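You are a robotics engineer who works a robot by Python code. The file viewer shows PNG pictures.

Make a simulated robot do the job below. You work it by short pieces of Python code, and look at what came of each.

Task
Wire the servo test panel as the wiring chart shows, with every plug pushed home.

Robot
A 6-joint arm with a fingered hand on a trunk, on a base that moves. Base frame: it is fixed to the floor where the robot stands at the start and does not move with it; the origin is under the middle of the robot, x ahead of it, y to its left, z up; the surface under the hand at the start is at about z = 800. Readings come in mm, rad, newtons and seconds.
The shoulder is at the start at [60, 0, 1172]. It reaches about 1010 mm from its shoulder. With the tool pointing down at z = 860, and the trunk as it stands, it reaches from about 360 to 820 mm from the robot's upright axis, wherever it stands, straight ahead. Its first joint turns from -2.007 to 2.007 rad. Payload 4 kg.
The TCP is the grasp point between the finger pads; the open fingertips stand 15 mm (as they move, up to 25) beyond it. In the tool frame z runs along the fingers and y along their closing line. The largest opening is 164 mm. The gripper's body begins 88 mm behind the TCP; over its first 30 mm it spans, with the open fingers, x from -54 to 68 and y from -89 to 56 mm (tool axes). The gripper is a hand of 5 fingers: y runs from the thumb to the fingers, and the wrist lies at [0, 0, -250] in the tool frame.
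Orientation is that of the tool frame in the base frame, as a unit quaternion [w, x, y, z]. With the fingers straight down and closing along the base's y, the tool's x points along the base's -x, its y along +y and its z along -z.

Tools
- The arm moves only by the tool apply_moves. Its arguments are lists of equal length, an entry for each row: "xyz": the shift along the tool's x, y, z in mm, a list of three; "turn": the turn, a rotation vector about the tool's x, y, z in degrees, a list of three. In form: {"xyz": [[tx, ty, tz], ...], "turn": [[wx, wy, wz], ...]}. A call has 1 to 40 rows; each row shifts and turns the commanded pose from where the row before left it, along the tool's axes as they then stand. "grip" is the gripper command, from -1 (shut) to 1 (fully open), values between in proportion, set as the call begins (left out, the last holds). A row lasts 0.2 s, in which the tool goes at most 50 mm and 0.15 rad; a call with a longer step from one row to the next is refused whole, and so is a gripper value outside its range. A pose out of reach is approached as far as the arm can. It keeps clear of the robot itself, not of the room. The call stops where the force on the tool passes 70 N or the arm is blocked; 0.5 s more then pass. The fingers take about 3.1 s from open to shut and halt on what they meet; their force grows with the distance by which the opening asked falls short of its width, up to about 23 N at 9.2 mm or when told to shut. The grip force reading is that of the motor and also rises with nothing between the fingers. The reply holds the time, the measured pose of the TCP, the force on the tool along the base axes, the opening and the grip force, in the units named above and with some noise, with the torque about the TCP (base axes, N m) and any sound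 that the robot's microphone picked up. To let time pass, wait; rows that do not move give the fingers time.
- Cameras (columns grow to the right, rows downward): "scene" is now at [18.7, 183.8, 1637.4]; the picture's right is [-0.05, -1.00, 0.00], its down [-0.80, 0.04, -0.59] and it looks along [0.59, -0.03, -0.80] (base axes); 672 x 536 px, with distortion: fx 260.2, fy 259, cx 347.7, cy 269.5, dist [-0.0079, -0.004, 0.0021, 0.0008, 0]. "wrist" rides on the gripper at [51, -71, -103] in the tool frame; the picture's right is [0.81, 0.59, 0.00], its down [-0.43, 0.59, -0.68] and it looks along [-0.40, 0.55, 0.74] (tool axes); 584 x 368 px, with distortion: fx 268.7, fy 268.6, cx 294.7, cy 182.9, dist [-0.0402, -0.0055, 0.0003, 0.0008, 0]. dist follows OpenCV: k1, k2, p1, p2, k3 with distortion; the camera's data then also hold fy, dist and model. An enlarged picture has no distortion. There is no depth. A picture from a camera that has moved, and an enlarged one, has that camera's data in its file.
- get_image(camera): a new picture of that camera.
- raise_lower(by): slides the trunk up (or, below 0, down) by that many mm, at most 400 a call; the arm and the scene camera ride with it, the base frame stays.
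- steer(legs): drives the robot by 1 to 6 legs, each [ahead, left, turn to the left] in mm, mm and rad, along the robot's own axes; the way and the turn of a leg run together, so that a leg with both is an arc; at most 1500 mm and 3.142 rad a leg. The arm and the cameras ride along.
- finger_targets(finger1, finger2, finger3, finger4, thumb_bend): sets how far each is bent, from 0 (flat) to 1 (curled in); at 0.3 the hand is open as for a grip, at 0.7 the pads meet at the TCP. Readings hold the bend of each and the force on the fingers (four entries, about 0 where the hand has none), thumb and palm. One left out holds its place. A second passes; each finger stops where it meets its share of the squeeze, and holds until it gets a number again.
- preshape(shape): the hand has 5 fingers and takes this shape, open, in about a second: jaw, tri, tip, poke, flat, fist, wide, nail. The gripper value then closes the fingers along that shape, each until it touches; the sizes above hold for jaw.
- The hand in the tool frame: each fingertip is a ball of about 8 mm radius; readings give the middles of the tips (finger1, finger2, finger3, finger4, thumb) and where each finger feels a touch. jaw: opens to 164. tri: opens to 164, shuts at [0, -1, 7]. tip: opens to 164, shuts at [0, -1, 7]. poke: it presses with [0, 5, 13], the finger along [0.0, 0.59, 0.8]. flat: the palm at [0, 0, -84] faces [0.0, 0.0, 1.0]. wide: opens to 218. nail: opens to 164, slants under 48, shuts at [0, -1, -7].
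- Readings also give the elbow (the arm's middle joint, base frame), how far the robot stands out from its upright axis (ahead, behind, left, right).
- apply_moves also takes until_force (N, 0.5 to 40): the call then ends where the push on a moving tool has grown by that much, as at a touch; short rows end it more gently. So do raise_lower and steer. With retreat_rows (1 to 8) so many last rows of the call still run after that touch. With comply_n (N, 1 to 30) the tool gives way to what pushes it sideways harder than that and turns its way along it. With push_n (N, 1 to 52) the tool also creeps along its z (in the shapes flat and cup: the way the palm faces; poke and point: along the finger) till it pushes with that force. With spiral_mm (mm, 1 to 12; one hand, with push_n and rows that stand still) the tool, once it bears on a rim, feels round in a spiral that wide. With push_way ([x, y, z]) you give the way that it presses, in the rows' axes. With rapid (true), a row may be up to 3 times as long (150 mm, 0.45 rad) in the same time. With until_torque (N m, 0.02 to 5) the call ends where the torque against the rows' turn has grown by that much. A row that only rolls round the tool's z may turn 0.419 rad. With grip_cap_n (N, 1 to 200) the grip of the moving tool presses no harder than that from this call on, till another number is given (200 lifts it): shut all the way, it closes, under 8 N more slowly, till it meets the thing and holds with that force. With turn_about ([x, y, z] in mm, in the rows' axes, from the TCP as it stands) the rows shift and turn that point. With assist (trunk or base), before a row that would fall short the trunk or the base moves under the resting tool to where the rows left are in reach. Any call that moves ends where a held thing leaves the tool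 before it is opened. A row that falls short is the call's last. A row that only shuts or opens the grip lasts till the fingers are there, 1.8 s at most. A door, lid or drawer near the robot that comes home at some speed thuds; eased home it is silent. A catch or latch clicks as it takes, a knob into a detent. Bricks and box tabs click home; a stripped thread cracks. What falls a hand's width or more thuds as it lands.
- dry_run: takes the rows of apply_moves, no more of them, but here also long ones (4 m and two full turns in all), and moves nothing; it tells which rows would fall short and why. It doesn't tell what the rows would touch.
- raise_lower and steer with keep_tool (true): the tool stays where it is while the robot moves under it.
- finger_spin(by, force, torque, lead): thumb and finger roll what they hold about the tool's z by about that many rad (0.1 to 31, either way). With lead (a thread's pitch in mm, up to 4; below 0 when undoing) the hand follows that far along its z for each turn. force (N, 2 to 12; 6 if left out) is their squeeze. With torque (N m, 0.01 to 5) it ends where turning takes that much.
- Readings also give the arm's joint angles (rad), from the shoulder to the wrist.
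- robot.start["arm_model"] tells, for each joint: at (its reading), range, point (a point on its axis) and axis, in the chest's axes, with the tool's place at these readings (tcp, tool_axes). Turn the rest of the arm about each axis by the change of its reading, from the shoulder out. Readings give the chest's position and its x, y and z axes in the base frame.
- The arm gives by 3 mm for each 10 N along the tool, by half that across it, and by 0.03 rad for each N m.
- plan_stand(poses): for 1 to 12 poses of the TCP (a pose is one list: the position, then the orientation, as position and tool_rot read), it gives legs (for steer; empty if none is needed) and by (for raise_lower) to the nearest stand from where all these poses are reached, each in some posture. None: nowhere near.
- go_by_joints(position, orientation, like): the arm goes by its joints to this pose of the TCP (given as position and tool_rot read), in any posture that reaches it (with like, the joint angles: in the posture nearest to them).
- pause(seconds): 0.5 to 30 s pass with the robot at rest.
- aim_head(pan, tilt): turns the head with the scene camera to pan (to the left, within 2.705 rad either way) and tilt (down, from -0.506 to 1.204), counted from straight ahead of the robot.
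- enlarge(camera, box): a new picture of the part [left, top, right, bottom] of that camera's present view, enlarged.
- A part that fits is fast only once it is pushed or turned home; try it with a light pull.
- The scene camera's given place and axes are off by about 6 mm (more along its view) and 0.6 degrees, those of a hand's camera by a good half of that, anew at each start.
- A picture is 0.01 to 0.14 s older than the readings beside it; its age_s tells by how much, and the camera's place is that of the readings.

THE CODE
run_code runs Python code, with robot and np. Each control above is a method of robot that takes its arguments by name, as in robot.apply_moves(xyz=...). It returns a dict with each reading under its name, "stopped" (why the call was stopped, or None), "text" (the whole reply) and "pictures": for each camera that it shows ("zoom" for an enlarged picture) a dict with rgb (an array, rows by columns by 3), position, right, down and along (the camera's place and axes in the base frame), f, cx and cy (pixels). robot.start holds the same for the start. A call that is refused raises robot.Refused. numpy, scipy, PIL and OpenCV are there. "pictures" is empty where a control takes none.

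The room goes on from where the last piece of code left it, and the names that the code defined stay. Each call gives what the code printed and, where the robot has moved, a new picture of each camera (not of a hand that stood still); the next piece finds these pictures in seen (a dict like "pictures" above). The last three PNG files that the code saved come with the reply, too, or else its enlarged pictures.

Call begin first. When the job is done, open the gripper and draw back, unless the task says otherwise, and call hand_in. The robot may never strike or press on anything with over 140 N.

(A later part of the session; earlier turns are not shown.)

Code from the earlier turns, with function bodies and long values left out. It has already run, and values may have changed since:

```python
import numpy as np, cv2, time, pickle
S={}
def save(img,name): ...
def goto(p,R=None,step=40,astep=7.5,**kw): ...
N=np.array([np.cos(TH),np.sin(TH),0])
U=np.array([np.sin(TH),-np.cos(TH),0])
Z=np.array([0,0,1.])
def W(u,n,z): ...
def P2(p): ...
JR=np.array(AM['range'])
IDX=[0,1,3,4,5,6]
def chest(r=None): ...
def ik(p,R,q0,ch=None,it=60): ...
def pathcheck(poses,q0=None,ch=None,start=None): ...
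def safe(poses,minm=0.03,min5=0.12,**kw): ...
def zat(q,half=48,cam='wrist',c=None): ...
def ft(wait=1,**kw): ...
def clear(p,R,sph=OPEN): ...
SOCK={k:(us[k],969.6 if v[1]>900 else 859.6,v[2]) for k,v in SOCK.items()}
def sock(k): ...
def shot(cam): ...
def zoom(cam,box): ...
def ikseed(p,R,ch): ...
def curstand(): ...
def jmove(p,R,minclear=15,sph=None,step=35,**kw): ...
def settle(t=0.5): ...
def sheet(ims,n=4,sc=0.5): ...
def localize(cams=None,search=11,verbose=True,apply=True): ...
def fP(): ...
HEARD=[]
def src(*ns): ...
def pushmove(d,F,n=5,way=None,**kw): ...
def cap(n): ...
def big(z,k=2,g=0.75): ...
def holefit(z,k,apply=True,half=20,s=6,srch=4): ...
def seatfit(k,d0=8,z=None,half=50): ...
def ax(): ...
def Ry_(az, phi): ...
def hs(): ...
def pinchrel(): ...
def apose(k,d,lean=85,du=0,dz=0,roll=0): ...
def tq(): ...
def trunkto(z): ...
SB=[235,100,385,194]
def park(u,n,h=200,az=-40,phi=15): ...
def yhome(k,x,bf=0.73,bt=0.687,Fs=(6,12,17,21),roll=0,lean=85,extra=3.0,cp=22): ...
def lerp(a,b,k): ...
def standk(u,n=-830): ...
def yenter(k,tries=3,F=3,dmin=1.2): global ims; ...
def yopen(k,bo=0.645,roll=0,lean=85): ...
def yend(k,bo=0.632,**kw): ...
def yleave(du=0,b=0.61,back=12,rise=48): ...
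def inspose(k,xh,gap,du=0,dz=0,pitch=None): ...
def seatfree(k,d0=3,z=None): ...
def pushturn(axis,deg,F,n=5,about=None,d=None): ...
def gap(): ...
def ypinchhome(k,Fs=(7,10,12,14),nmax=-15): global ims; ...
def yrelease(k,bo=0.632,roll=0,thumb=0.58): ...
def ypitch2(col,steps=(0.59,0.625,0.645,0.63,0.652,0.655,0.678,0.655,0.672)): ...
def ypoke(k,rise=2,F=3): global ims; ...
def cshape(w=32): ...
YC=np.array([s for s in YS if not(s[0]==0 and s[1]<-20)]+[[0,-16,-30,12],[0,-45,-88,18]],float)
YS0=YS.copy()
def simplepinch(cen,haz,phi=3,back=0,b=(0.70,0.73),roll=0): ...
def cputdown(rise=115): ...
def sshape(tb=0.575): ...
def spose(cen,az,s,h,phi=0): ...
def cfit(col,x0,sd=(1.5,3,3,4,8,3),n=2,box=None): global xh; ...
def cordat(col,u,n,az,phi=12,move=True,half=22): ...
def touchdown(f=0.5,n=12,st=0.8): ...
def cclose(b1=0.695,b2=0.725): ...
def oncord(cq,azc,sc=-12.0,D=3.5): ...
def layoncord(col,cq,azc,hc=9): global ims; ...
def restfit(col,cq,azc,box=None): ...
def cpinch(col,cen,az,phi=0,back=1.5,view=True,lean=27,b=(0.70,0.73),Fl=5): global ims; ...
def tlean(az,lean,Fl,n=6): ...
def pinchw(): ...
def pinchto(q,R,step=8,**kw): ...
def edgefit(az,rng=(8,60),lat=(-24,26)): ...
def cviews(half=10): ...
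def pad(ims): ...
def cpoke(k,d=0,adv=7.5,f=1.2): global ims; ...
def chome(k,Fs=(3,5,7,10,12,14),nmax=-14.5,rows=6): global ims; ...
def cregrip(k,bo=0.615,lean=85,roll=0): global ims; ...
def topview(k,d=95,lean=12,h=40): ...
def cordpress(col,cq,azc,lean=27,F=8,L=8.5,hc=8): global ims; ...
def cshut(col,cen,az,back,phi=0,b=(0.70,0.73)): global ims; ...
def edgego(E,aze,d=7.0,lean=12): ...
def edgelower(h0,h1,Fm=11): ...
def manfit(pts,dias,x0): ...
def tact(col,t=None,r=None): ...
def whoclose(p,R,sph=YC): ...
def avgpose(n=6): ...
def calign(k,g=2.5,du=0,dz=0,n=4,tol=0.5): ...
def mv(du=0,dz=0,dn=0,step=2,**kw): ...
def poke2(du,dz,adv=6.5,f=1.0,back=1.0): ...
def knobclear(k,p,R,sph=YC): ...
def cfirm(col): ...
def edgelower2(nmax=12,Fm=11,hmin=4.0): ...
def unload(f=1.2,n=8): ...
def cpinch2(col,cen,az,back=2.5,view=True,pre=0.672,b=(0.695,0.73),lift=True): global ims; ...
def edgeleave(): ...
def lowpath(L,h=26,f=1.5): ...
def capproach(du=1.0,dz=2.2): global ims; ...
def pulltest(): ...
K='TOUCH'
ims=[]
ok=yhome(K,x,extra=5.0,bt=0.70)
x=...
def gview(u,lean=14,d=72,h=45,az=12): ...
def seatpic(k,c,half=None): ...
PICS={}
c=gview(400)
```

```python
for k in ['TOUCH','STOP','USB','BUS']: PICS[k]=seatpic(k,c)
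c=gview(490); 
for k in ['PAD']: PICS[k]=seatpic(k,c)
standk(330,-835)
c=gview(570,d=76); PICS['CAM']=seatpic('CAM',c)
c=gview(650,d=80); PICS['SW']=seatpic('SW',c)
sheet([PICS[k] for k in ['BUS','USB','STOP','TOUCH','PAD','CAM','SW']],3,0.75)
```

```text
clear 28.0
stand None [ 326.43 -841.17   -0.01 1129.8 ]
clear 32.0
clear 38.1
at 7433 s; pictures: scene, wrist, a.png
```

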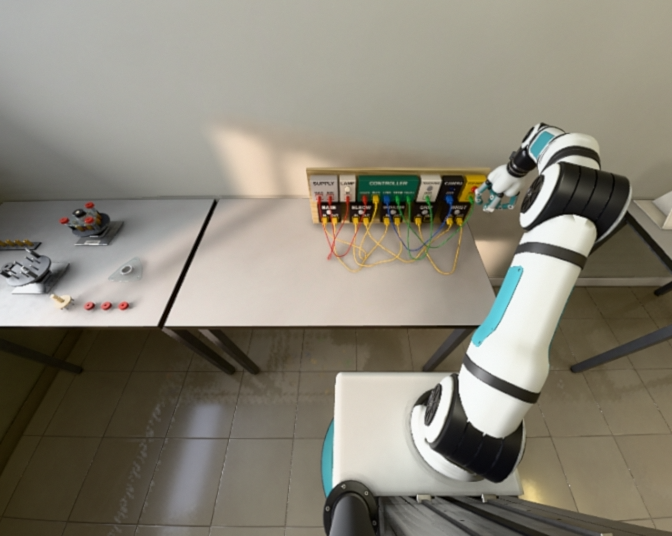

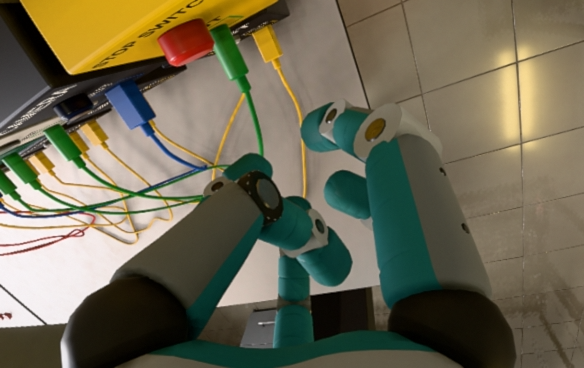

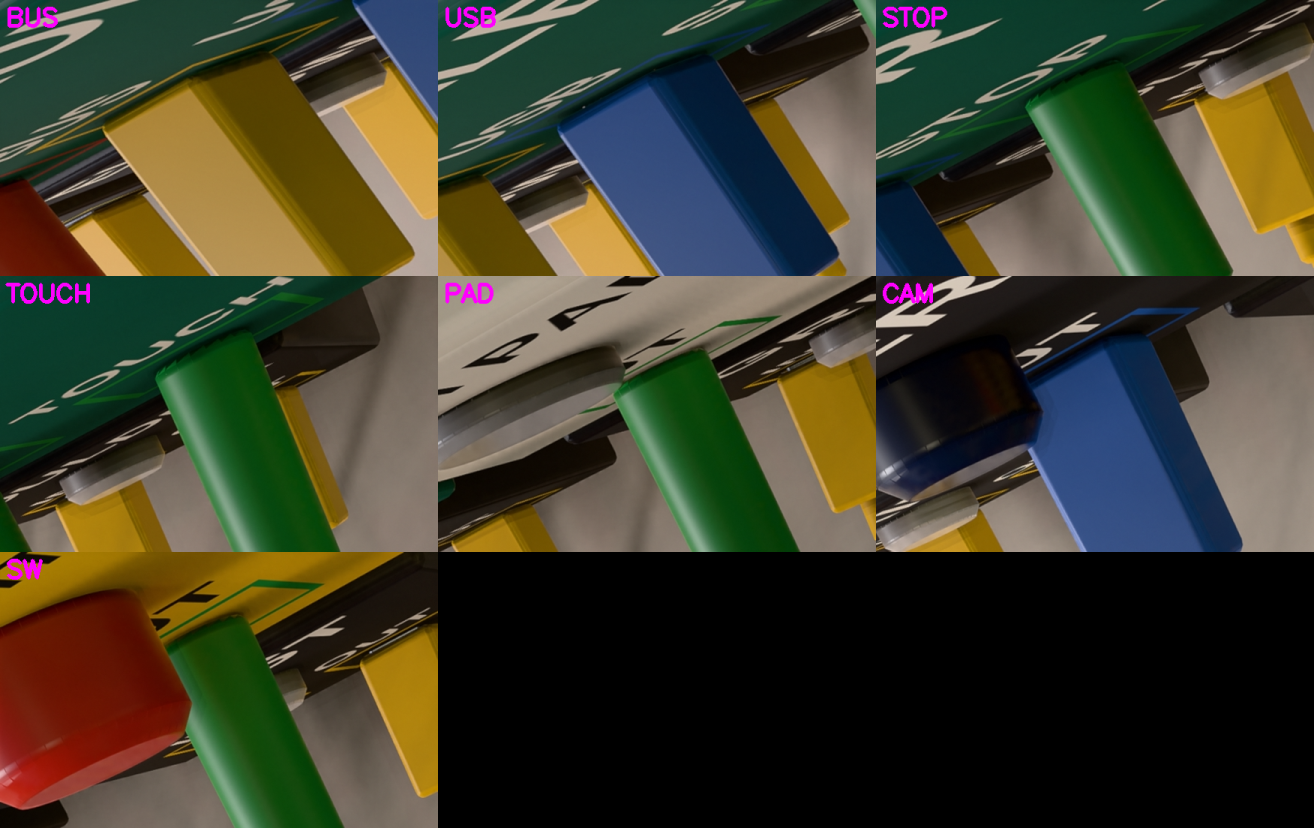

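```python
def seatpic(k,c,half=None):
    q=sock(k)-N*6; dist=np.linalg.norm(q-c['position']); half=half or max(18,22*268/dist)
    z=zat(q,half,c=c); im=cv2.resize(z['rgb'],(584,368)); cv2.putText(im,k,(8,34),cv2.FONT_HERSHEY_SIMPLEX,1.1,(255,0,255),3); return im
c=shot('wrist'); B={}
B['WR_OUT']=seatpic('WR_OUT',c)
c=gview(535,d=84,lean=20); B['WR_IN']=seatpic('WR_IN',c); B['WR_IN2']=seatpic('GRIP_IN',c); B['GO']=seatpic('GRIP_OUT',c)
standk(130,-835)
c=gview(410,d=82,lean=20); B['GRIP_IN']=seatpic('GRIP_IN',c); B['SH_OUT']=seatpic('SH_OUT',c); B['SH_IN0']=seatpic('SH_IN',c)
c=gview(330,d=82,lean=20); B['SH_OUT2']=seatpic('SH_OUT',c); B['SH_IN']=seatpic('SH_IN',c)
sheet(list(B.values()),3,0.75)
```

```text
clear 44.6
stand None [ 131.94 -832.29   -0.   1128.  ]
clear 42.6
clear 42.6
at 7446 s; pictures: scene, wrist, a.png
```

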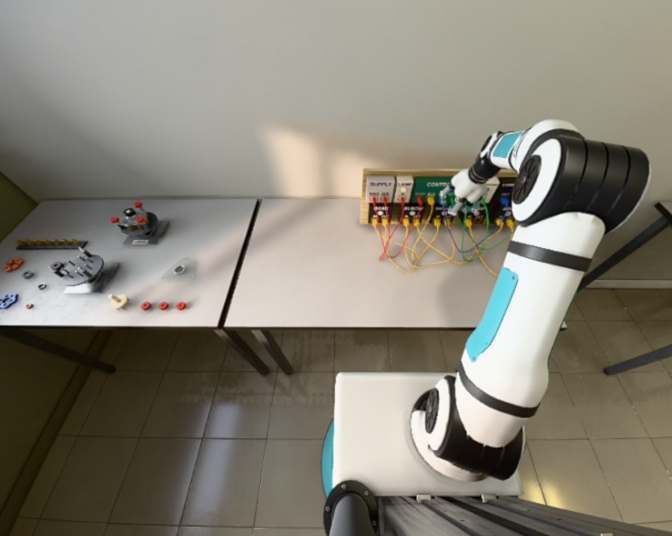

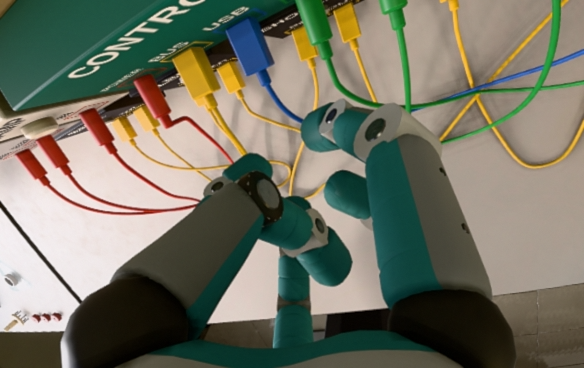

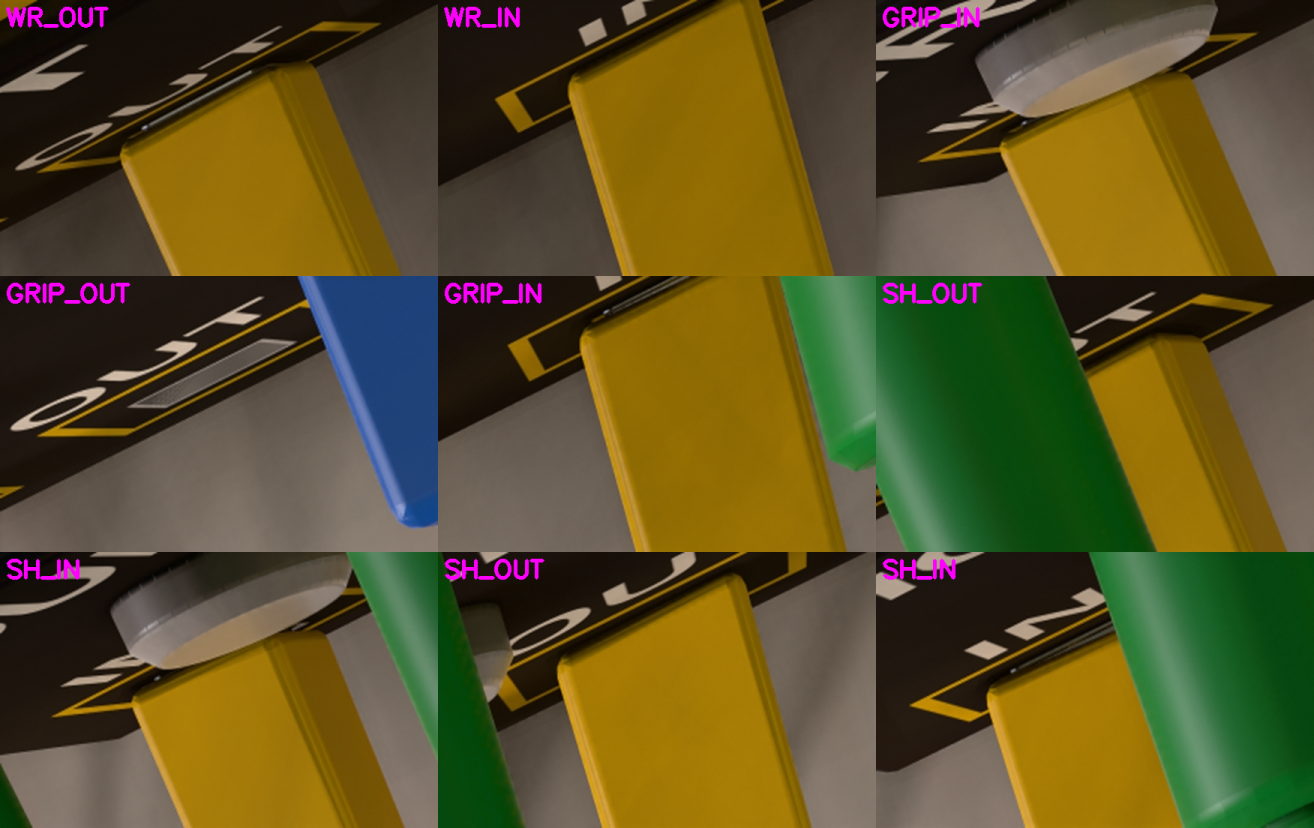

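```python
B={}
c=gview(285,d=82,lean=20); B['SH_IN']=seatpic('SH_IN',c); B['ELB_OUT0']=seatpic('ELB_OUT',c); B['POWER']=seatpic('POWER',c)
standk(-80,-830)
c=gview(225,d=82,lean=20); B['ELB_OUT']=seatpic('ELB_OUT',c); B['LAMP']=seatpic('LAMP',c)
c=gview(160,d=82,lean=20); B['ELB_IN']=seatpic('ELB_IN',c); B['BASE_OUT0']=seatpic('BASE_OUT',c); B['AUX']=seatpic('AUX',c)
standk(-220,-830)
c=gview(95,d=82,lean=20); B['BASE_OUT']=seatpic('BASE_OUT',c); B['MAIN']=seatpic('MAIN',c); B['BASE_IN0']=seatpic('BASE_IN',c)
c=gview(45,d=82,lean=20); B['BASE_IN']=seatpic('BASE_IN',c)
sheet(list(B.values()),3,0.75)
```

```text
clear 42.6
stand None [ -77.58 -828.95   -0.   1127.4 ]
clear 42.6
clear 42.6
stand None [-214.77 -826.3     0.   1128.3 ]
clear 42.6
clear 42.6
at 7466 s; pictures: scene, wrist, a.png
```

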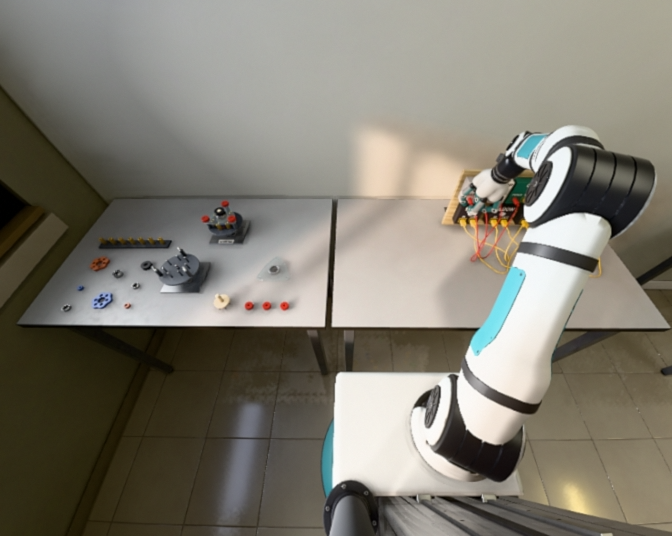

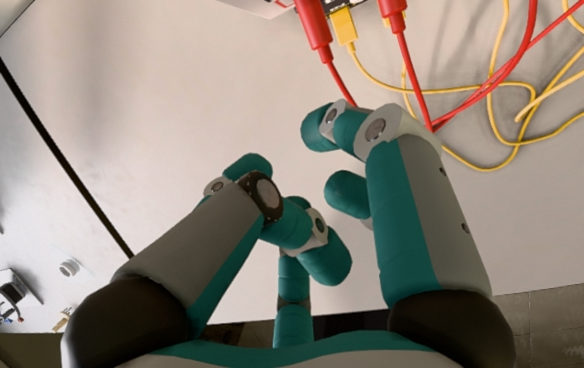

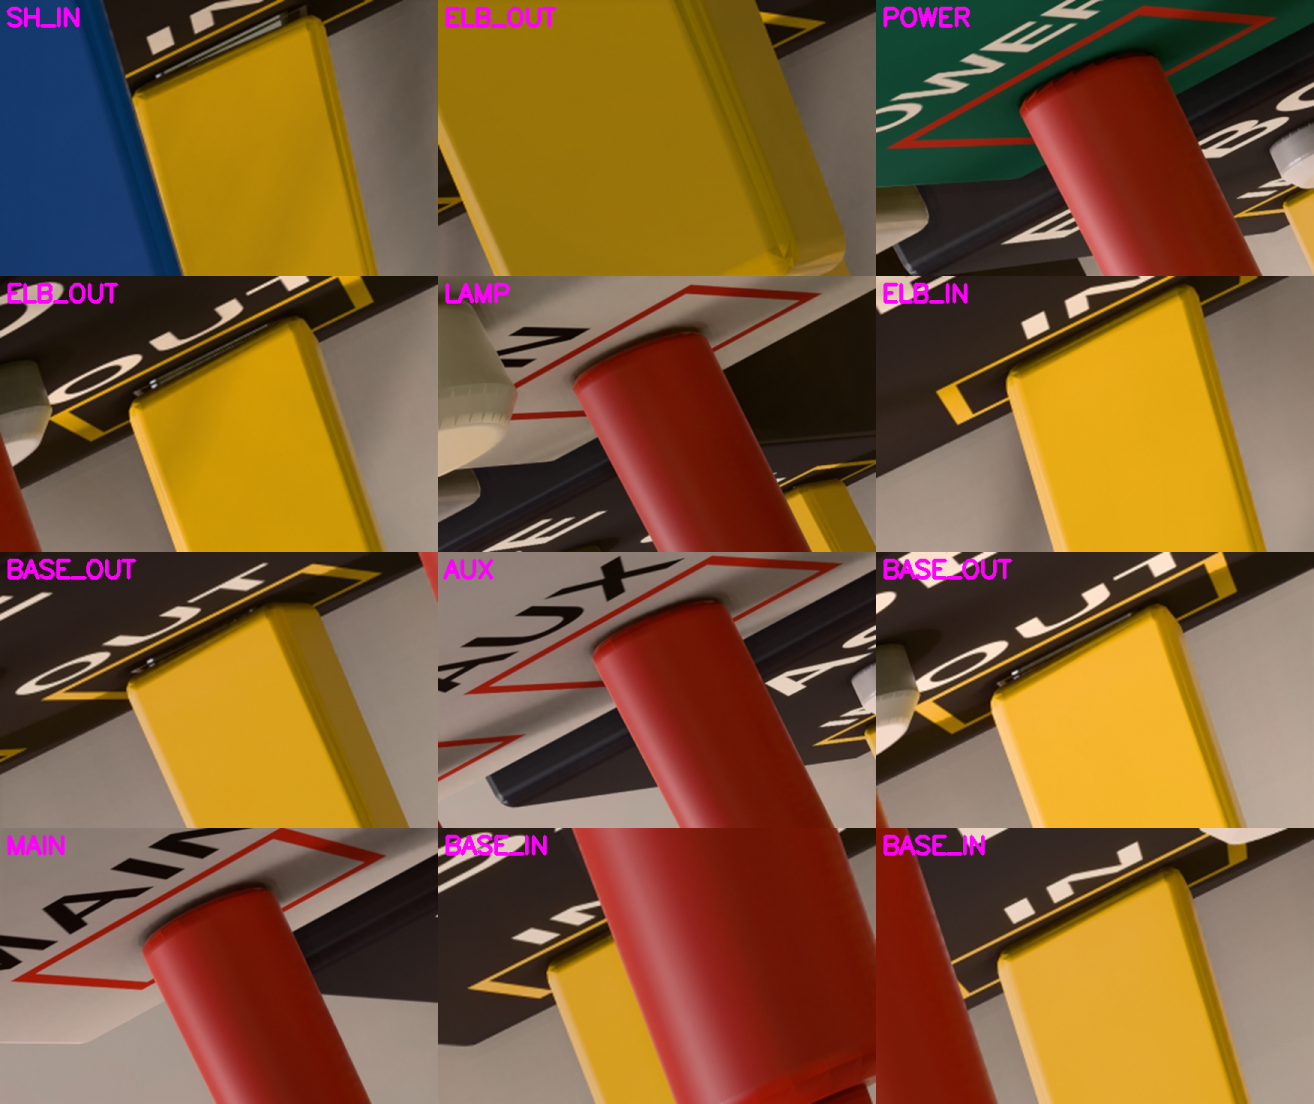

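```python
import types
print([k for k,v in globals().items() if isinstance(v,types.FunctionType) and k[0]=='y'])
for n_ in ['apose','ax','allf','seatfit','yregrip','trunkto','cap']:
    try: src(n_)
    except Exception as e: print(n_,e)
print(YS0.round().tolist())
park(100,-330,230,40,10)
standk(330,-840)
park(560,-420,250,60,10)
c=shot('scene'); z=zat(W(330,-80,880),105,'scene',c); save(cv2.resize(z['rgb'],None,fx=1.8,fy=1.8,interpolation=cv2.INTER_CUBIC),'a.png')
```

```text
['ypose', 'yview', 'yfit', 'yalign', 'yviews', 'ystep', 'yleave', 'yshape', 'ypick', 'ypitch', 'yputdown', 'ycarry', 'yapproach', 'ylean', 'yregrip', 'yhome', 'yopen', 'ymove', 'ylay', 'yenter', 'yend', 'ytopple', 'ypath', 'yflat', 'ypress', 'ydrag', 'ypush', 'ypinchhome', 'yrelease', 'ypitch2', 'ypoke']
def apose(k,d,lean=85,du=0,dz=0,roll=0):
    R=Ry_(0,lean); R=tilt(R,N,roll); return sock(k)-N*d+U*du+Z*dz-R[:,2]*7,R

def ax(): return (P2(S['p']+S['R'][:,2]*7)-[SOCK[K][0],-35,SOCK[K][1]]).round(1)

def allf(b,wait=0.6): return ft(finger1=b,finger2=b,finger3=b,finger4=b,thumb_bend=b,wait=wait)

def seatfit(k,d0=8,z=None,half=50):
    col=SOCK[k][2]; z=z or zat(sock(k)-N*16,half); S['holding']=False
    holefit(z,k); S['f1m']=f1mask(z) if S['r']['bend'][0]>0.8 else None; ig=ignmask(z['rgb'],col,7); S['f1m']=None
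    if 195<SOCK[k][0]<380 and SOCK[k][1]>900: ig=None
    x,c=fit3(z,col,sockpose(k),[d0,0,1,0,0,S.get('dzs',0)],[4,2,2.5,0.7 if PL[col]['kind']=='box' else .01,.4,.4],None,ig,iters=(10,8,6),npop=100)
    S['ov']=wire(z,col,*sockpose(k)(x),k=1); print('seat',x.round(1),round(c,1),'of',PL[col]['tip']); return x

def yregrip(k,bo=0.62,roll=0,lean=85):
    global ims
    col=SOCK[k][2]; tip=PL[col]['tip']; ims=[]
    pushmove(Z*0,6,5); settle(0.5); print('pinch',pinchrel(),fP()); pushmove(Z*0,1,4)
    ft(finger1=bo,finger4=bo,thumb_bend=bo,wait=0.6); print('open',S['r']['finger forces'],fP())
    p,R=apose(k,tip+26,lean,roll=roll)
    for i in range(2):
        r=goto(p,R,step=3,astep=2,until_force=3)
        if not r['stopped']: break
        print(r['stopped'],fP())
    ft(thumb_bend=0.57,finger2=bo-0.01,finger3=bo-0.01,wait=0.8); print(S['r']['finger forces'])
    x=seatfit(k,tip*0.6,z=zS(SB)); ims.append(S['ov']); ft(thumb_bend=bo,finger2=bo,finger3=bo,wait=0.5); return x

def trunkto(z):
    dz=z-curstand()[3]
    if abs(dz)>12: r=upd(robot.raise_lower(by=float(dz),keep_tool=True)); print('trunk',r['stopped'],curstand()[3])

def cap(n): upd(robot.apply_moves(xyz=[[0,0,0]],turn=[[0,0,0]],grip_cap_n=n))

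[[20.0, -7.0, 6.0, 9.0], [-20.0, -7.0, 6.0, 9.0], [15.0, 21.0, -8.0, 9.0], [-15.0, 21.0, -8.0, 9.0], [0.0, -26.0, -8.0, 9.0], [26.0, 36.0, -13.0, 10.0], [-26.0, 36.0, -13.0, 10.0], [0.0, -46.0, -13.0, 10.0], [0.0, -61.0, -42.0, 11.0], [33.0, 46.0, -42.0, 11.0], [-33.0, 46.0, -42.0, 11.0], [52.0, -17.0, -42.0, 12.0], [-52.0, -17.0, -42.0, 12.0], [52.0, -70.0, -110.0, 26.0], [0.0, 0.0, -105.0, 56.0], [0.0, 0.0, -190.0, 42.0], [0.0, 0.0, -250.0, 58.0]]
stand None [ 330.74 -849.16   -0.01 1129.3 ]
at 7485 s; pictures: scene, wrist, a.png
```

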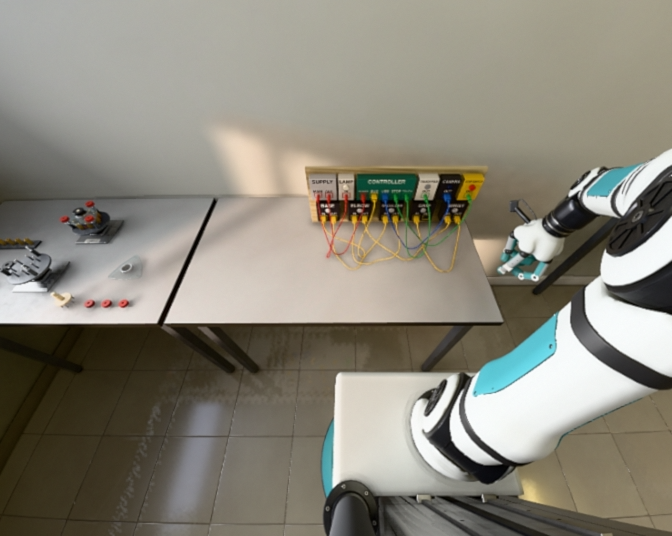

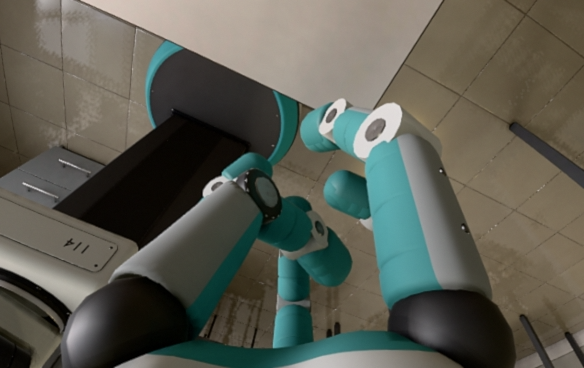

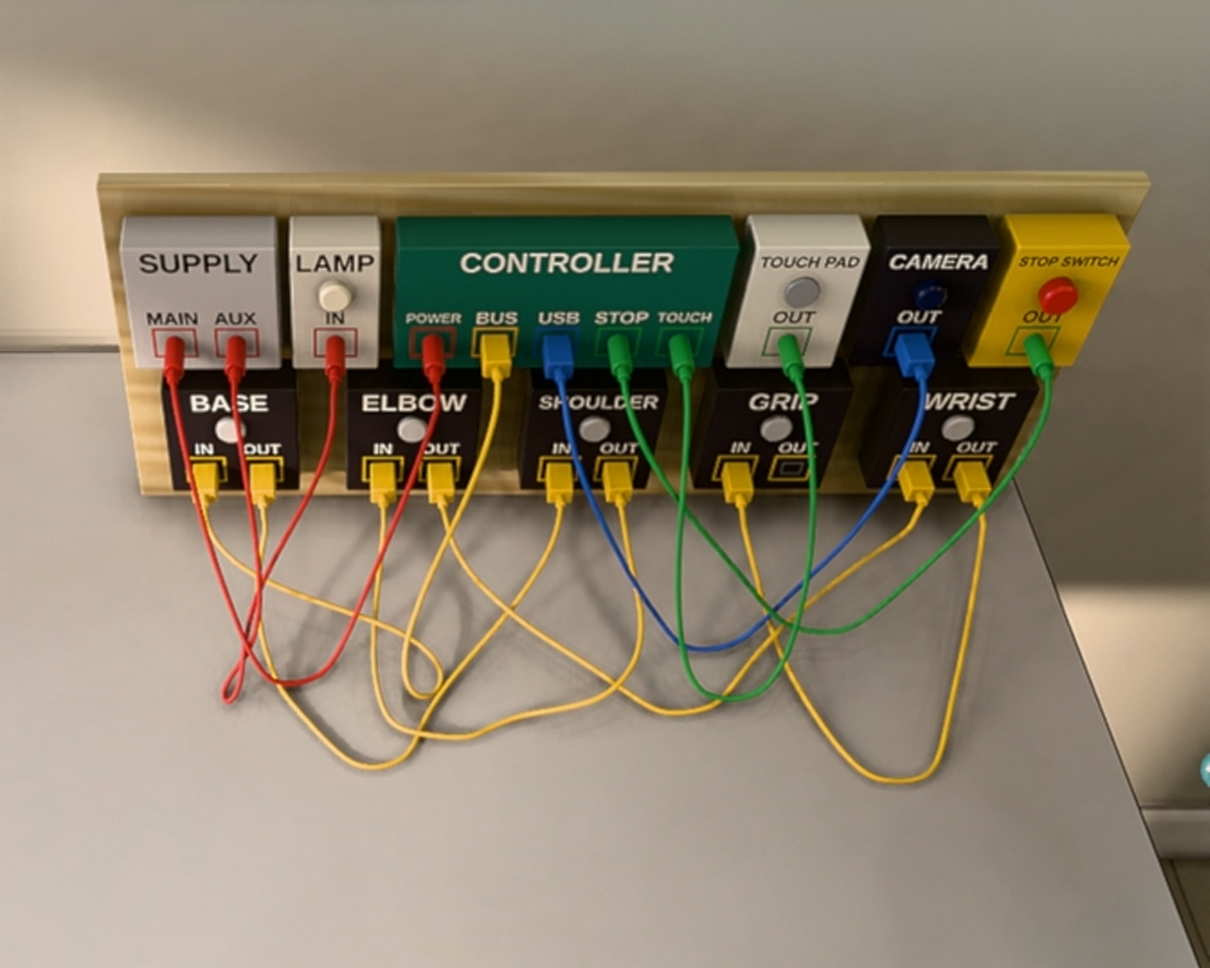

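```python
K='WR_OUT'; col='y'; S['holding']=False; S['dzs']=0; S['roll']=0
park(560,-380,200,15,25)
for i in range(5):
    ft(finger1=0.62,finger2=0.62,finger3=0.62,finger4=0.62,thumb_bend=0.6,wait=0.6)
    if abs(S['r']['bend'][4]-0.6)<0.02 and i>0: break
ft(finger1=0.66,finger2=0.64,finger3=0.64,finger4=0.66,thumb_bend=0.65,wait=0.6); print(hs())
def rpre(k):
    p,R=apose(k,250,85,dz=26)
    q=P2(S['p'])
    safe([(W(SOCK[k][0],-330,1000),Ry_(0,55)),(p+Z*70,R),(p,R)],step=20,until_force=None) if False else None
    safe([(W(SOCK[k][0],-330,1000),Ry_(0,55)),(p+Z*60,R)],step=20); safe([(p,R)],step=8,until_force=3); settle()
    print(ax(),S['r']['joint angles'],fP())
    try: localize()
    except Exception as e: print(e)
print(pathcheck([(W(586,-330,1000),Ry_(0,55)),apose(K,250,85,dz=26),apose(K,30,85)]))
rpre(K)
```

```text
b[0.66, 0.64, 0.64, 0.66, 0.65] f[0.1, 0.0, 0.0, 0.0, 0.0] tips[[15.6, -5.1, 6.2], [12.0, 17.3, 7.1], [-12.0, 15.9, 6.9], [-15.5, -4.7, 7.5], [0.3, -18.3, 6.6]] touch[None, None, None, None, None]
(array([0.488, 1.144, 0.   , 1.598, 2.59 , 1.136, 0.205]), -0.05, 0.55)
Traceback (most recent call last):
  File "code535", line 16, in <module>
    rpre(K)
    ~~~~^^^
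  File "code535", line 11, in rpre
    safe([(W(SOCK[k][0],-330,1000),Ry_(0,55)),(p+Z*60,R)],step=20); safe([(p,R)],step=8,until_force=3); settle()
    ~~~~^^^^^^^^^^^^^^^^^^^^^^^^^^^^^^^^^^^^^^^^^^^^^^^^^^^^^^^^^^
  File "code19", line 3, in safe
    if m<minm or m5<min5: raise Exception(f'path bad: margin {m} j5 {m5} q {q}')
                          ^^^^^^^^^^^^^^^^^^^^^^^^^^^^^^^^^^^^^^^^^^^^^^^^^^^^^^
Exception: path bad: margin 0.02 j5 0.55 q [0.789 0.733 0.    2.286 2.332 1.398 0.088]
at 7492 s; pictures: scene, wrist
```

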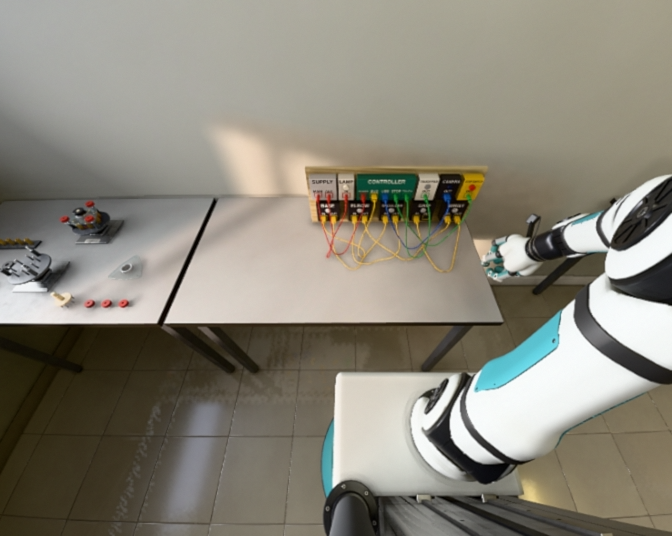

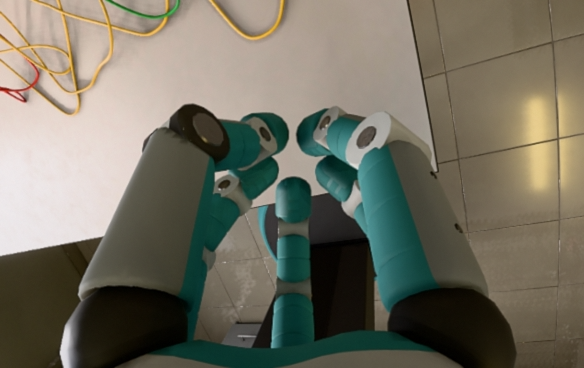

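```python
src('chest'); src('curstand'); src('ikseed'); print(JR)
cp,cR=chest(); u0,n0,_,z0=curstand()
for du in (-200,-260,-320):
    for n in (-850,-910):
        for zt in (1128,1060,1000):
            ch=(cp+U*(586+du-u0)+N*(n-n0)+Z*(zt-z0),cR); out=[]
            for d,dz in ((230,80),(230,26),(130,26),(30,0)):
                q=ikseed(*apose(K,d,85,dz=dz),ch)
                out.append(None if q is None else round(float(np.minimum(q-JR[:,0],JR[:,1]-q)[IDX].min()),2))
            print(du,n,zt,out,None if q is None else q.round(2))
```

```text
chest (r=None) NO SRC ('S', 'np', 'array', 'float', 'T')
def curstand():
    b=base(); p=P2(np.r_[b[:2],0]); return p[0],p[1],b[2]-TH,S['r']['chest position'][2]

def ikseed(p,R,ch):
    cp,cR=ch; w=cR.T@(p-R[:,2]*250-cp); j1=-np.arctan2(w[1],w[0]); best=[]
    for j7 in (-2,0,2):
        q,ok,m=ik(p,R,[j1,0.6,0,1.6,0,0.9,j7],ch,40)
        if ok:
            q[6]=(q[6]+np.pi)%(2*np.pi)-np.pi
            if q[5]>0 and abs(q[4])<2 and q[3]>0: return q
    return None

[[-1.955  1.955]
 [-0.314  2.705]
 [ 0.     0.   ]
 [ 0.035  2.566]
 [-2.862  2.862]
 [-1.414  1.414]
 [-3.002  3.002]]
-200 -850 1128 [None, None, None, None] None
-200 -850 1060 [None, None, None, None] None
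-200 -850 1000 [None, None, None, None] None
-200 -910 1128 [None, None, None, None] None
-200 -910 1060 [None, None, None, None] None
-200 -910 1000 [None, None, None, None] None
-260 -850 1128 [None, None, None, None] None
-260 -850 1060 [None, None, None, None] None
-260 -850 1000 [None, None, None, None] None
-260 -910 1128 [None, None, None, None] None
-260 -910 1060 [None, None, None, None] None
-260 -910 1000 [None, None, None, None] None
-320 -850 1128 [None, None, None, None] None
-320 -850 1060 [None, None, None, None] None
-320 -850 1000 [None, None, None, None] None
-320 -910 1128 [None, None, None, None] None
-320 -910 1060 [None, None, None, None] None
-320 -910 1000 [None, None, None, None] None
at 7492 s; pictures: none, as the robot has not moved
```

```python
for du in (-160,-220,-280):
    for n in (-850,-920):
        for zt in (1128,1060,1000):
            ch=(cp+U*(586+du-u0)+N*(n-n0)+Z*(zt-z0),cR); out=[]; q=np.array([0.488,1.144,0,1.598,2.59,1.136,0.205])
            for d,dz in ((30,0),(130,26),(230,26),(230,80)):
                q,ok,m=ik(*apose(K,d,85,dz=dz),q,ch,40)
                out.append(round(float(np.minimum(q-JR[:,0],JR[:,1]-q)[IDX].min()),2) if ok else None)
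                if d==30: q30=q.copy()
            print(du,n,zt,out,q30.round(2))
```

```text
-160 -850 1128 [0.07, 0.05, -0.14, -0.05] [0.32 1.1  0.   1.73 2.79 1.19 0.11]
-160 -850 1060 [0.08, 0.14, -0.03, 0.08] [0.32 0.92 0.   1.83 2.78 1.12 0.13]
-160 -850 1000 [0.1, 0.16, 0.09, 0.05] [0.32 0.78 0.   1.89 2.76 1.04 0.17]
-160 -920 1128 [0.05, 0.09, -0.01, 0.07] [0.28 1.19 0.   1.48 2.81 1.03 0.15]
-160 -920 1060 [0.07, 0.1, 0.09, 0.19] [0.28 1.02 0.   1.59 2.8  0.98 0.17]
-160 -920 1000 [0.08, 0.12, 0.19, 0.21] [0.28 0.89 0.   1.65 2.78 0.91 0.2 ]
-220 -850 1128 [0.2, 0.09, -0.07, 0.0] [0.43 1.12 0.   1.65 2.66 1.16 0.16]
-220 -850 1060 [0.21, 0.18, 0.02, 0.11] [0.43 0.95 0.   1.75 2.65 1.09 0.2 ]
-220 -850 1000 [0.24, 0.27, 0.13, 0.15] [0.43 0.81 0.   1.82 2.63 1.02 0.24]
-220 -920 1128 [0.18, 0.22, 0.04, 0.11] [0.38 1.22 0.   1.4  2.68 1.01 0.22]
-220 -920 1060 [0.2, 0.24, 0.13, 0.21] [0.38 1.06 0.   1.51 2.67 0.96 0.25]
-220 -920 1000 [0.22, 0.26, 0.22, 0.32] [0.38 0.93 0.   1.57 2.64 0.89 0.29]
-280 -850 1128 [0.3, 0.14, -0.0, 0.05] [0.53 1.16 0.   1.55 2.54 1.12 0.24]
-280 -850 1060 [0.34, 0.21, 0.07, 0.14] [0.53 1.   0.   1.65 2.52 1.07 0.28]
-280 -850 1000 [0.37, 0.28, 0.15, 0.23] [0.53 0.86 0.   1.71 2.5  1.01 0.33]
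-280 -920 1128 [0.31, 0.26, 0.09, 0.15] [0.47 1.27 0.   1.29 2.56 0.97 0.31]
-280 -920 1060 [0.33, 0.32, 0.16, 0.23] [0.47 1.11 0.   1.4  2.54 0.93 0.35]
-280 -920 1000 [0.36, 0.39, 0.24, 0.32] [0.47 0.98 0.   1.46 2.51 0.88 0.39]
at 7492 s; pictures: none, as the robot has not moved
```

```python
standk(586-270,-905); trunkto(1040)
def rpre(k,first=True):
    p,R=apose(k,235,85,dz=26)
    L=([(W(SOCK[k][0],-320,1000),Ry_(0,55))] if first else [])+[(p+Z*60,R)]
    safe(L,step=20); safe([(p,R)],step=8,until_force=3); settle()
    print(ax(),S['r']['joint angles'],fP())
    try: localize()
    except Exception as e: print(e)
rpre(K)
```

```text
stand None [ 315.21 -905.84    0.01 1129.3 ]
trunk None 1038.7
[   0.4 -235.9   27. ] [0.71, 0.7, 0.0, 2.138, 2.389, 1.255, 0.211] [-0.1  0.2 -0.3]
no frames
at 7503 s; pictures: scene, wrist
```

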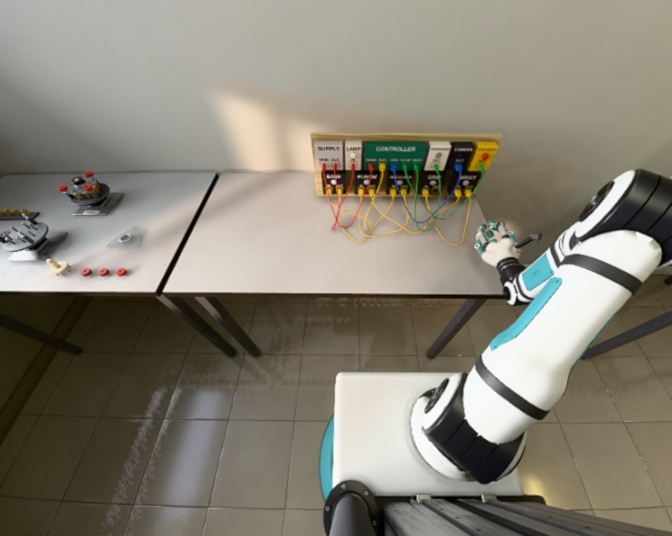

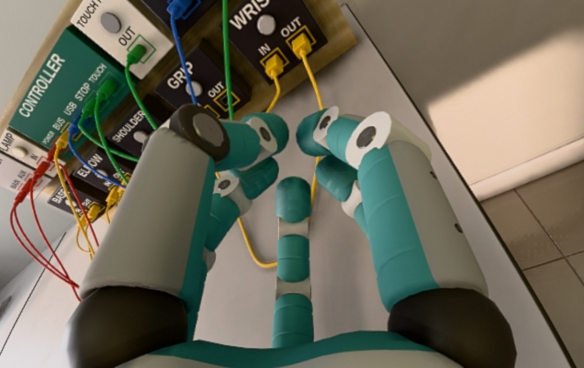

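```python
def radv(k,d,dz,step=5,f=2.5):
    r=safe([apose(k,d,85,dz=dz)],step=step,until_force=f); settle(); print('adv',bool(r['stopped']),ax(),fP(),S['r']['finger forces']); return not r['stopped']
def rlook(k):
    c=shot('wrist'); z=zat(sock(k)-N*16,52,c=c); holefit(z,k,srch=8,half=24); x=seatfit(k,11,z=zat(sock(k)-N*16,52)); ims.append(S['ov']); return x
ims=[]
if radv(K,120,24): 
    ims.append(shot('wrist')['rgb'])
    if radv(K,62,18): x=rlook(K)
sheet(ims,2,1)
```

```text
adv False [   0.5 -122.2   23.9] [-0.2 -0.1  0.2] [0.1, 0.0, 0.1, 0.0, 0.0, 0.0]
adv False [  1.3 -58.9  17.1] [-0.   0.   0.1] [0.1, 0.0, 0.0, 0.0, 0.0, 0.0]
hole apparent 1.4,0.2 score 16,56 -> du 1.3 dn 0.2 dz 0.1
hole apparent 0.0,0.1 score 17,60 -> du -0.0 dn 0.1 dz 0.0
seat [10.2  0.7  1.2 -0.   0.   0.1] -14.7 of 12.0
at 7513 s; pictures: scene, wrist, a.png
```

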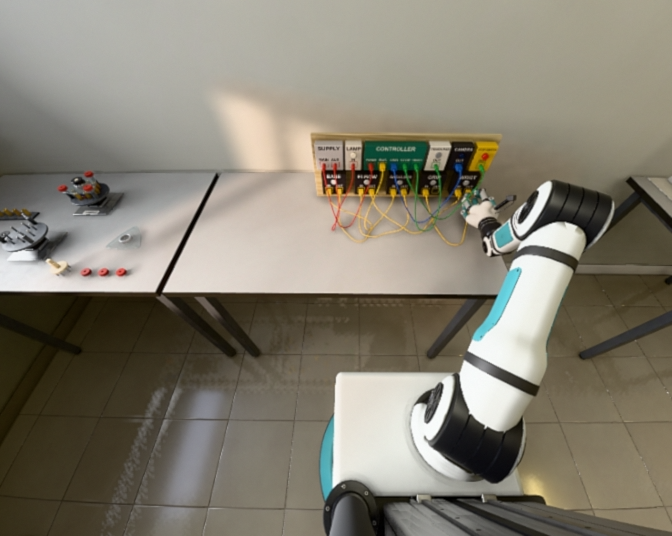

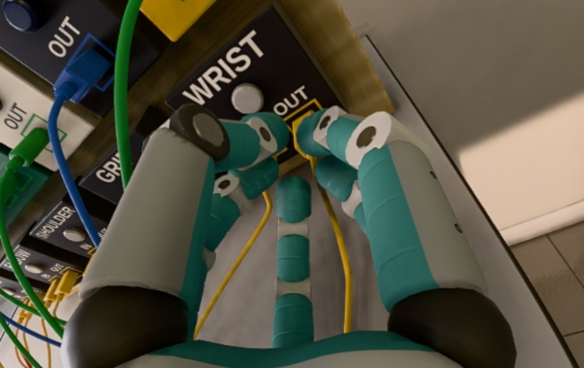

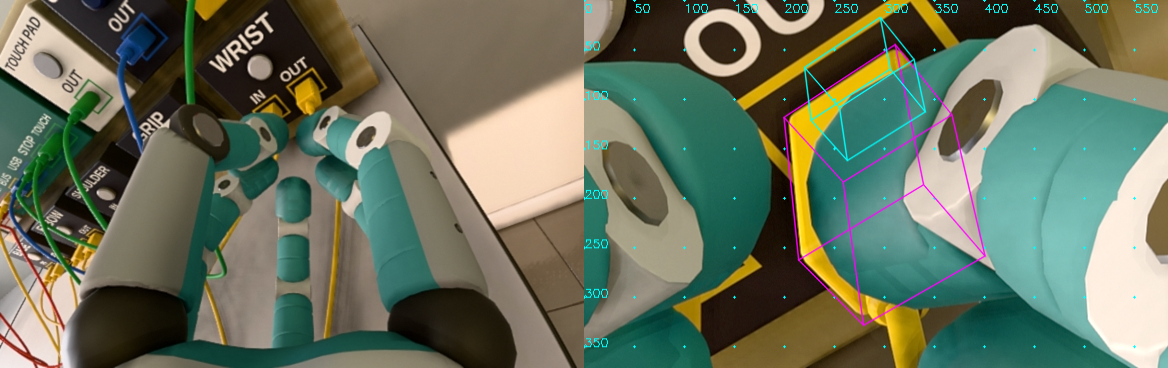

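```python
def rpush(k,Fs=(6,11,15),d=32.5,bf=0.73,bt=0.687):
    global ims
    if not radv(k,48,0.3+S.get('dzs',0),step=3): return False
    if not radv(k,d,S.get('dzs',0),step=2): return False
    ims.append(zoom('wrist',SB)['rgb'])
    cap(22); ft(finger1=bf,finger2=bf,finger3=bf,finger4=bf,thumb_bend=bt,wait=0.6); print(S['r']['bend'],S['r']['finger forces'],fP(),tq())
    for F in Fs:
        f=fP(); dd=np.where(np.abs(f[:2])>1.3,np.clip(f[:2]*0.35,-1.2,1.2),0)
        r=pushmove(U*dd[0]+Z*dd[1],F,8); settle(0.5); print(F,fP(),tq(),ax(),S['r']['finger forces'])
        if ax()[1]>-22 or np.abs(fP()[:2]).max()>5: break
    ims.append(zoom('wrist',SB)['rgb'])
    f=fP(); dd=np.where(np.abs(f[:2])>0.8,np.clip(f[:2]*0.35,-1.2,1.2),0); pushmove(U*dd[0]+Z*dd[1],8,5); settle(0.5); print('ease',fP())
    pushmove(Z*0,3,5); settle(0.5)
    ft(finger1=0.66,finger2=0.64,finger3=0.64,finger4=0.66,thumb_bend=0.645,wait=0.6); print('open',S['r']['finger forces'],fP())
    r=goto(S['p']-N*12,step=3,until_force=3); settle(); ims.append(zoom('wrist',SB)['rgb']); return True
ims=[]; print(rpush(K)); print(HEARD[-1]); sheet(ims,2,1)
```

```text
adv False [ -0.7 -48.3   1. ] [0.1 0.  0.1] [0.0, 0.0, 0.1, 0.0, 0.0, 0.0]
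adv False [  0.3 -32.1  -0.4] [-0.2 -0.4 -1. ] [0.8, 0.0, 0.0, 0.6, 0.1, 0.0]
[0.65, 0.68, 0.67, 0.65, 0.66] [5.1, 3.6, 5.0, 3.5, 1.2, 0.0] [ 0.1 -0.1 -6.3] [-48. -20.  17.]
6 [ 1.   0.4 -6.8] [ 14. -10.  28.] [  0.1 -35.8   0.2] [3.6, 4.7, 4.2, 3.9, 2.9, 0.0]
11 [  0.8   0.4 -10. ] [-27.  20.  24.] [  0.3 -35.6   0.1] [3.9, 4.9, 4.7, 4.6, 5.0, 0.0]
15 [  0.6   0.7 -14.6] [11. 20.  8.] [  0.5 -35.5   0. ] [4.2, 7.2, 5.3, 5.4, 5.1, 0.1]
ease [ 1.1 -0.1 -7.3]
open [0.1, 0.0, 0.0, 0.0, 0.0, 0.0] [0.  0.1 0.5]
True
(7382.6, 'snap')
at 7534 s; pictures: scene, wrist, a.png
```

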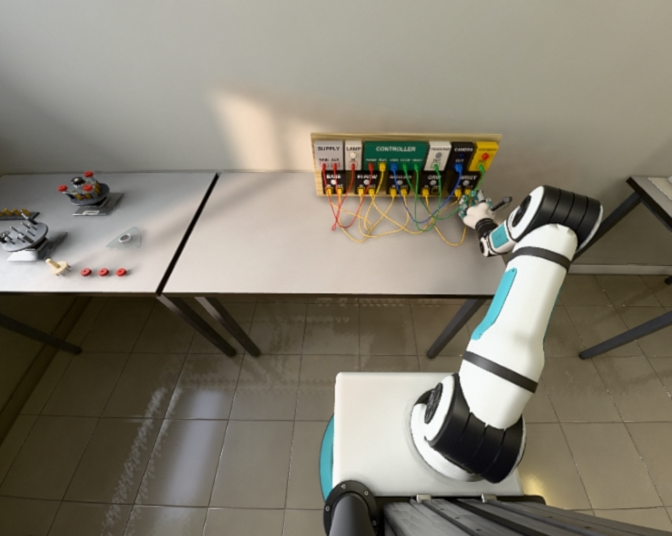

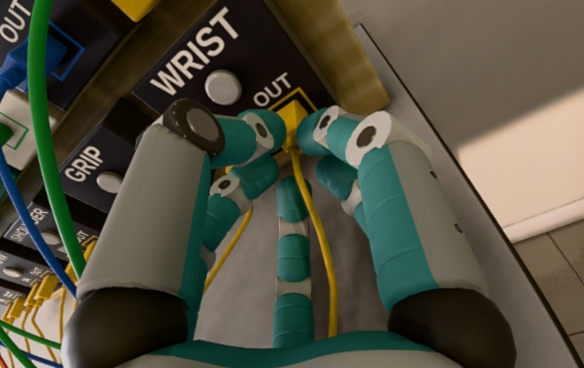

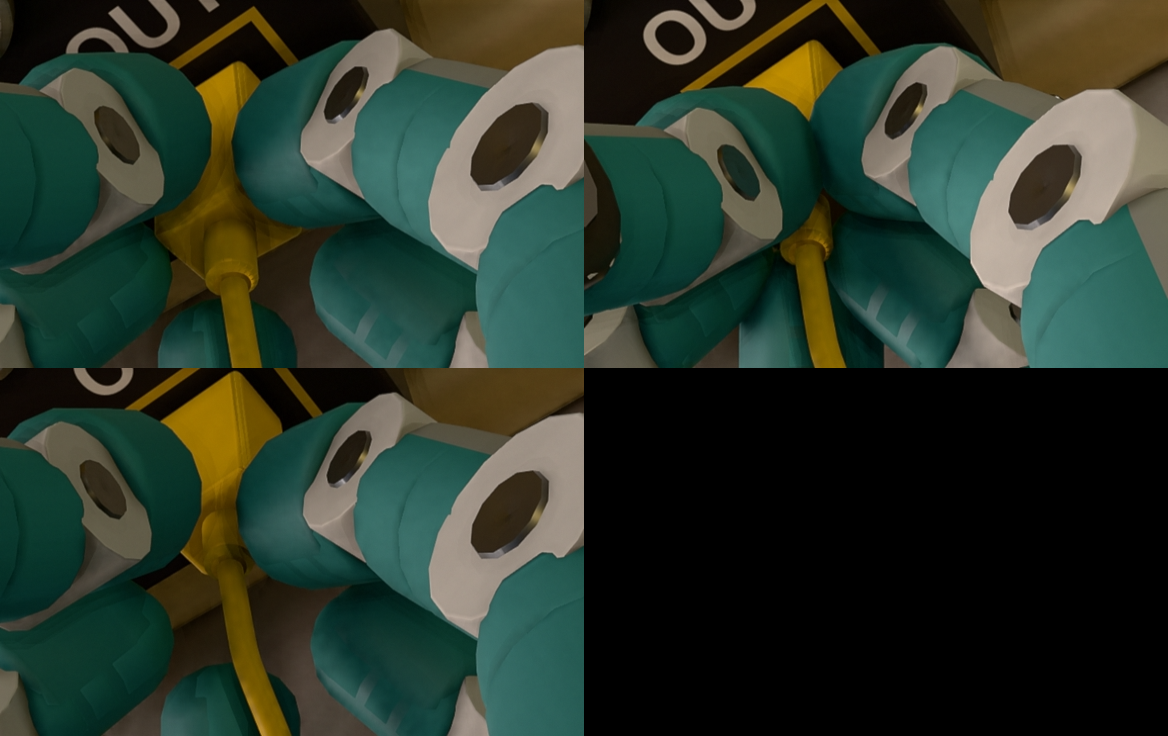

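```python
def rback(k):
    ok=radv(k,62,18,step=4) and radv(k,120,24,step=6) and radv(k,235,26,step=10)
    if ok: p,R=apose(k,235,85,dz=86); safe([(p,R)],step=12,until_force=3); settle()
    return ok
def rhigh(k): safe([(W(SOCK[k][0],-320,1000),Ry_(0,55)),(W(SOCK[k][0],-260,1020),Ry_(10,25))],step=20); settle()
def gview2(u,lean=20,d=86,h=48,az=12):
    p=W(u-35,-35-d,969.6+h); R=Ry_(az,lean); print('clear',np.round(clear(p,R,YS0),1))
    jmove(p,R,sph=YS0,step=15,minclear=3); settle(0.8); return shot('wrist')
ok=rback(K); print(ok)
if ok:
    rhigh(K); standk(330,-840); trunkto(1128)
    c=gview2(650,lean=20,d=92); B={'a':seatpic('WR_OUT',c)}
    c=gview2(535,lean=20,d=92); B['b']=seatpic('WR_IN',c); sheet(list(B.values()),2,1)
```

```text
adv False [ -0.3 -62.7  18. ] [-0.2  0.   0.2] [0.0, 0.0, 0.1, 0.0, 0.0, 0.0]
adv False [  -0.4 -119.6   25.2] [ 0.1  0.2 -0.1] [0.0, 0.0, 0.0, 0.1, 0.0, 0.0]
adv False [   2.6 -236.2   24.6] [ 0.4 -0.  -0.1] [0.0, 0.0, 0.1, 0.1, 0.0, 0.0]
True
stand None [ 333.63 -835.05   -0.   1039.3 ]
trunk None 1126.4
clear 27.4
clear 27.4
at 7562 s; pictures: scene, wrist, a.png
```

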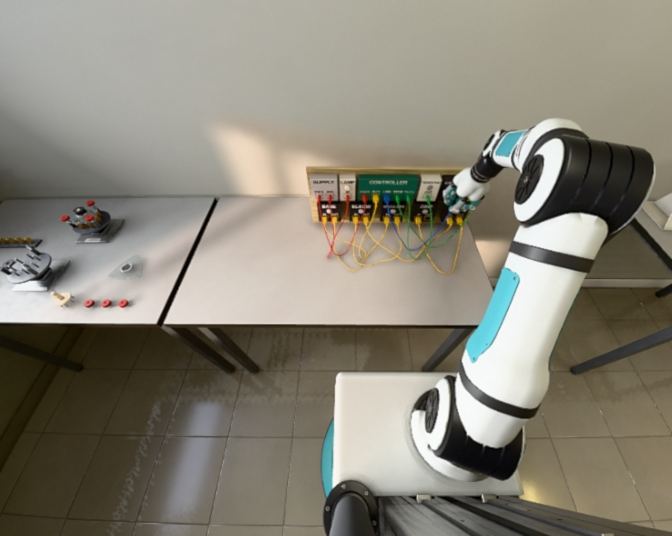

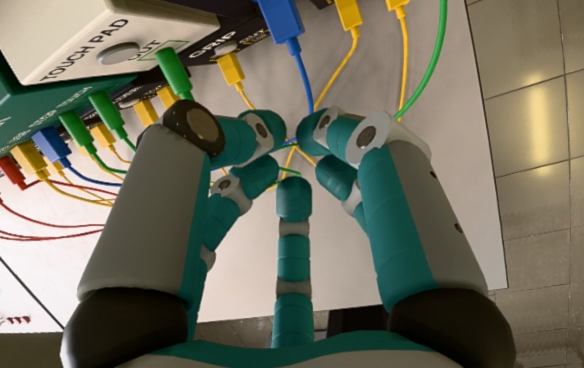

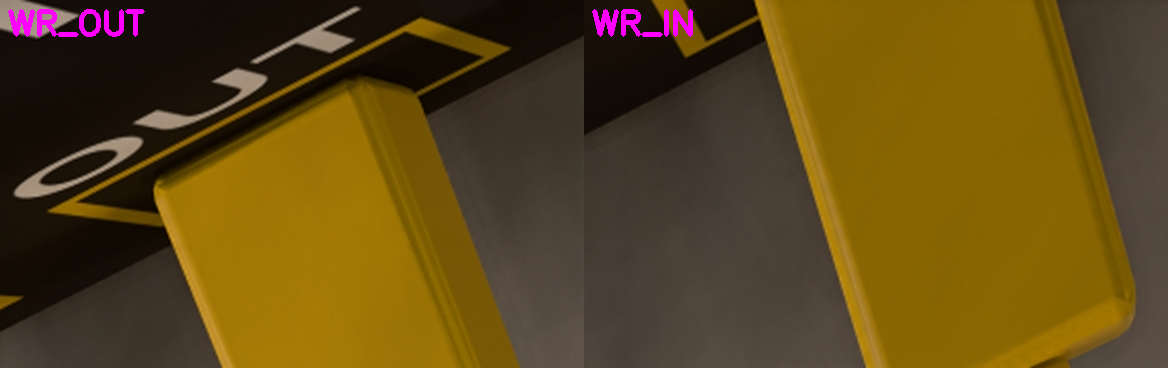

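```python
K='GRIP_IN'
jmove(W(450,-260,1020),Ry_(10,25),sph=YS0,step=20); settle()
standk(421-270,-905); trunkto(1040)
rpre(K); ims=[shot('wrist')['rgb']]
if radv(K,165,25): ims.append(shot('wrist')['rgb'])
sheet(ims,2,1)
```

```text
stand None [ 151.48 -908.43    0.   1126.3 ]
trunk None 1041.6
[  -0.2 -233.6   23.3] [0.698, 0.726, 0.0, 2.112, 2.409, 1.253, 0.201] [ 0.3 -0.  -0.1]
no frames
adv False [   0.8 -165.6   25.1] [ 0.  -0.3 -0.3] [0.1, 0.0, 0.0, 0.1, 0.1, 0.0]
at 7582 s; pictures: scene, wrist, a.png
```

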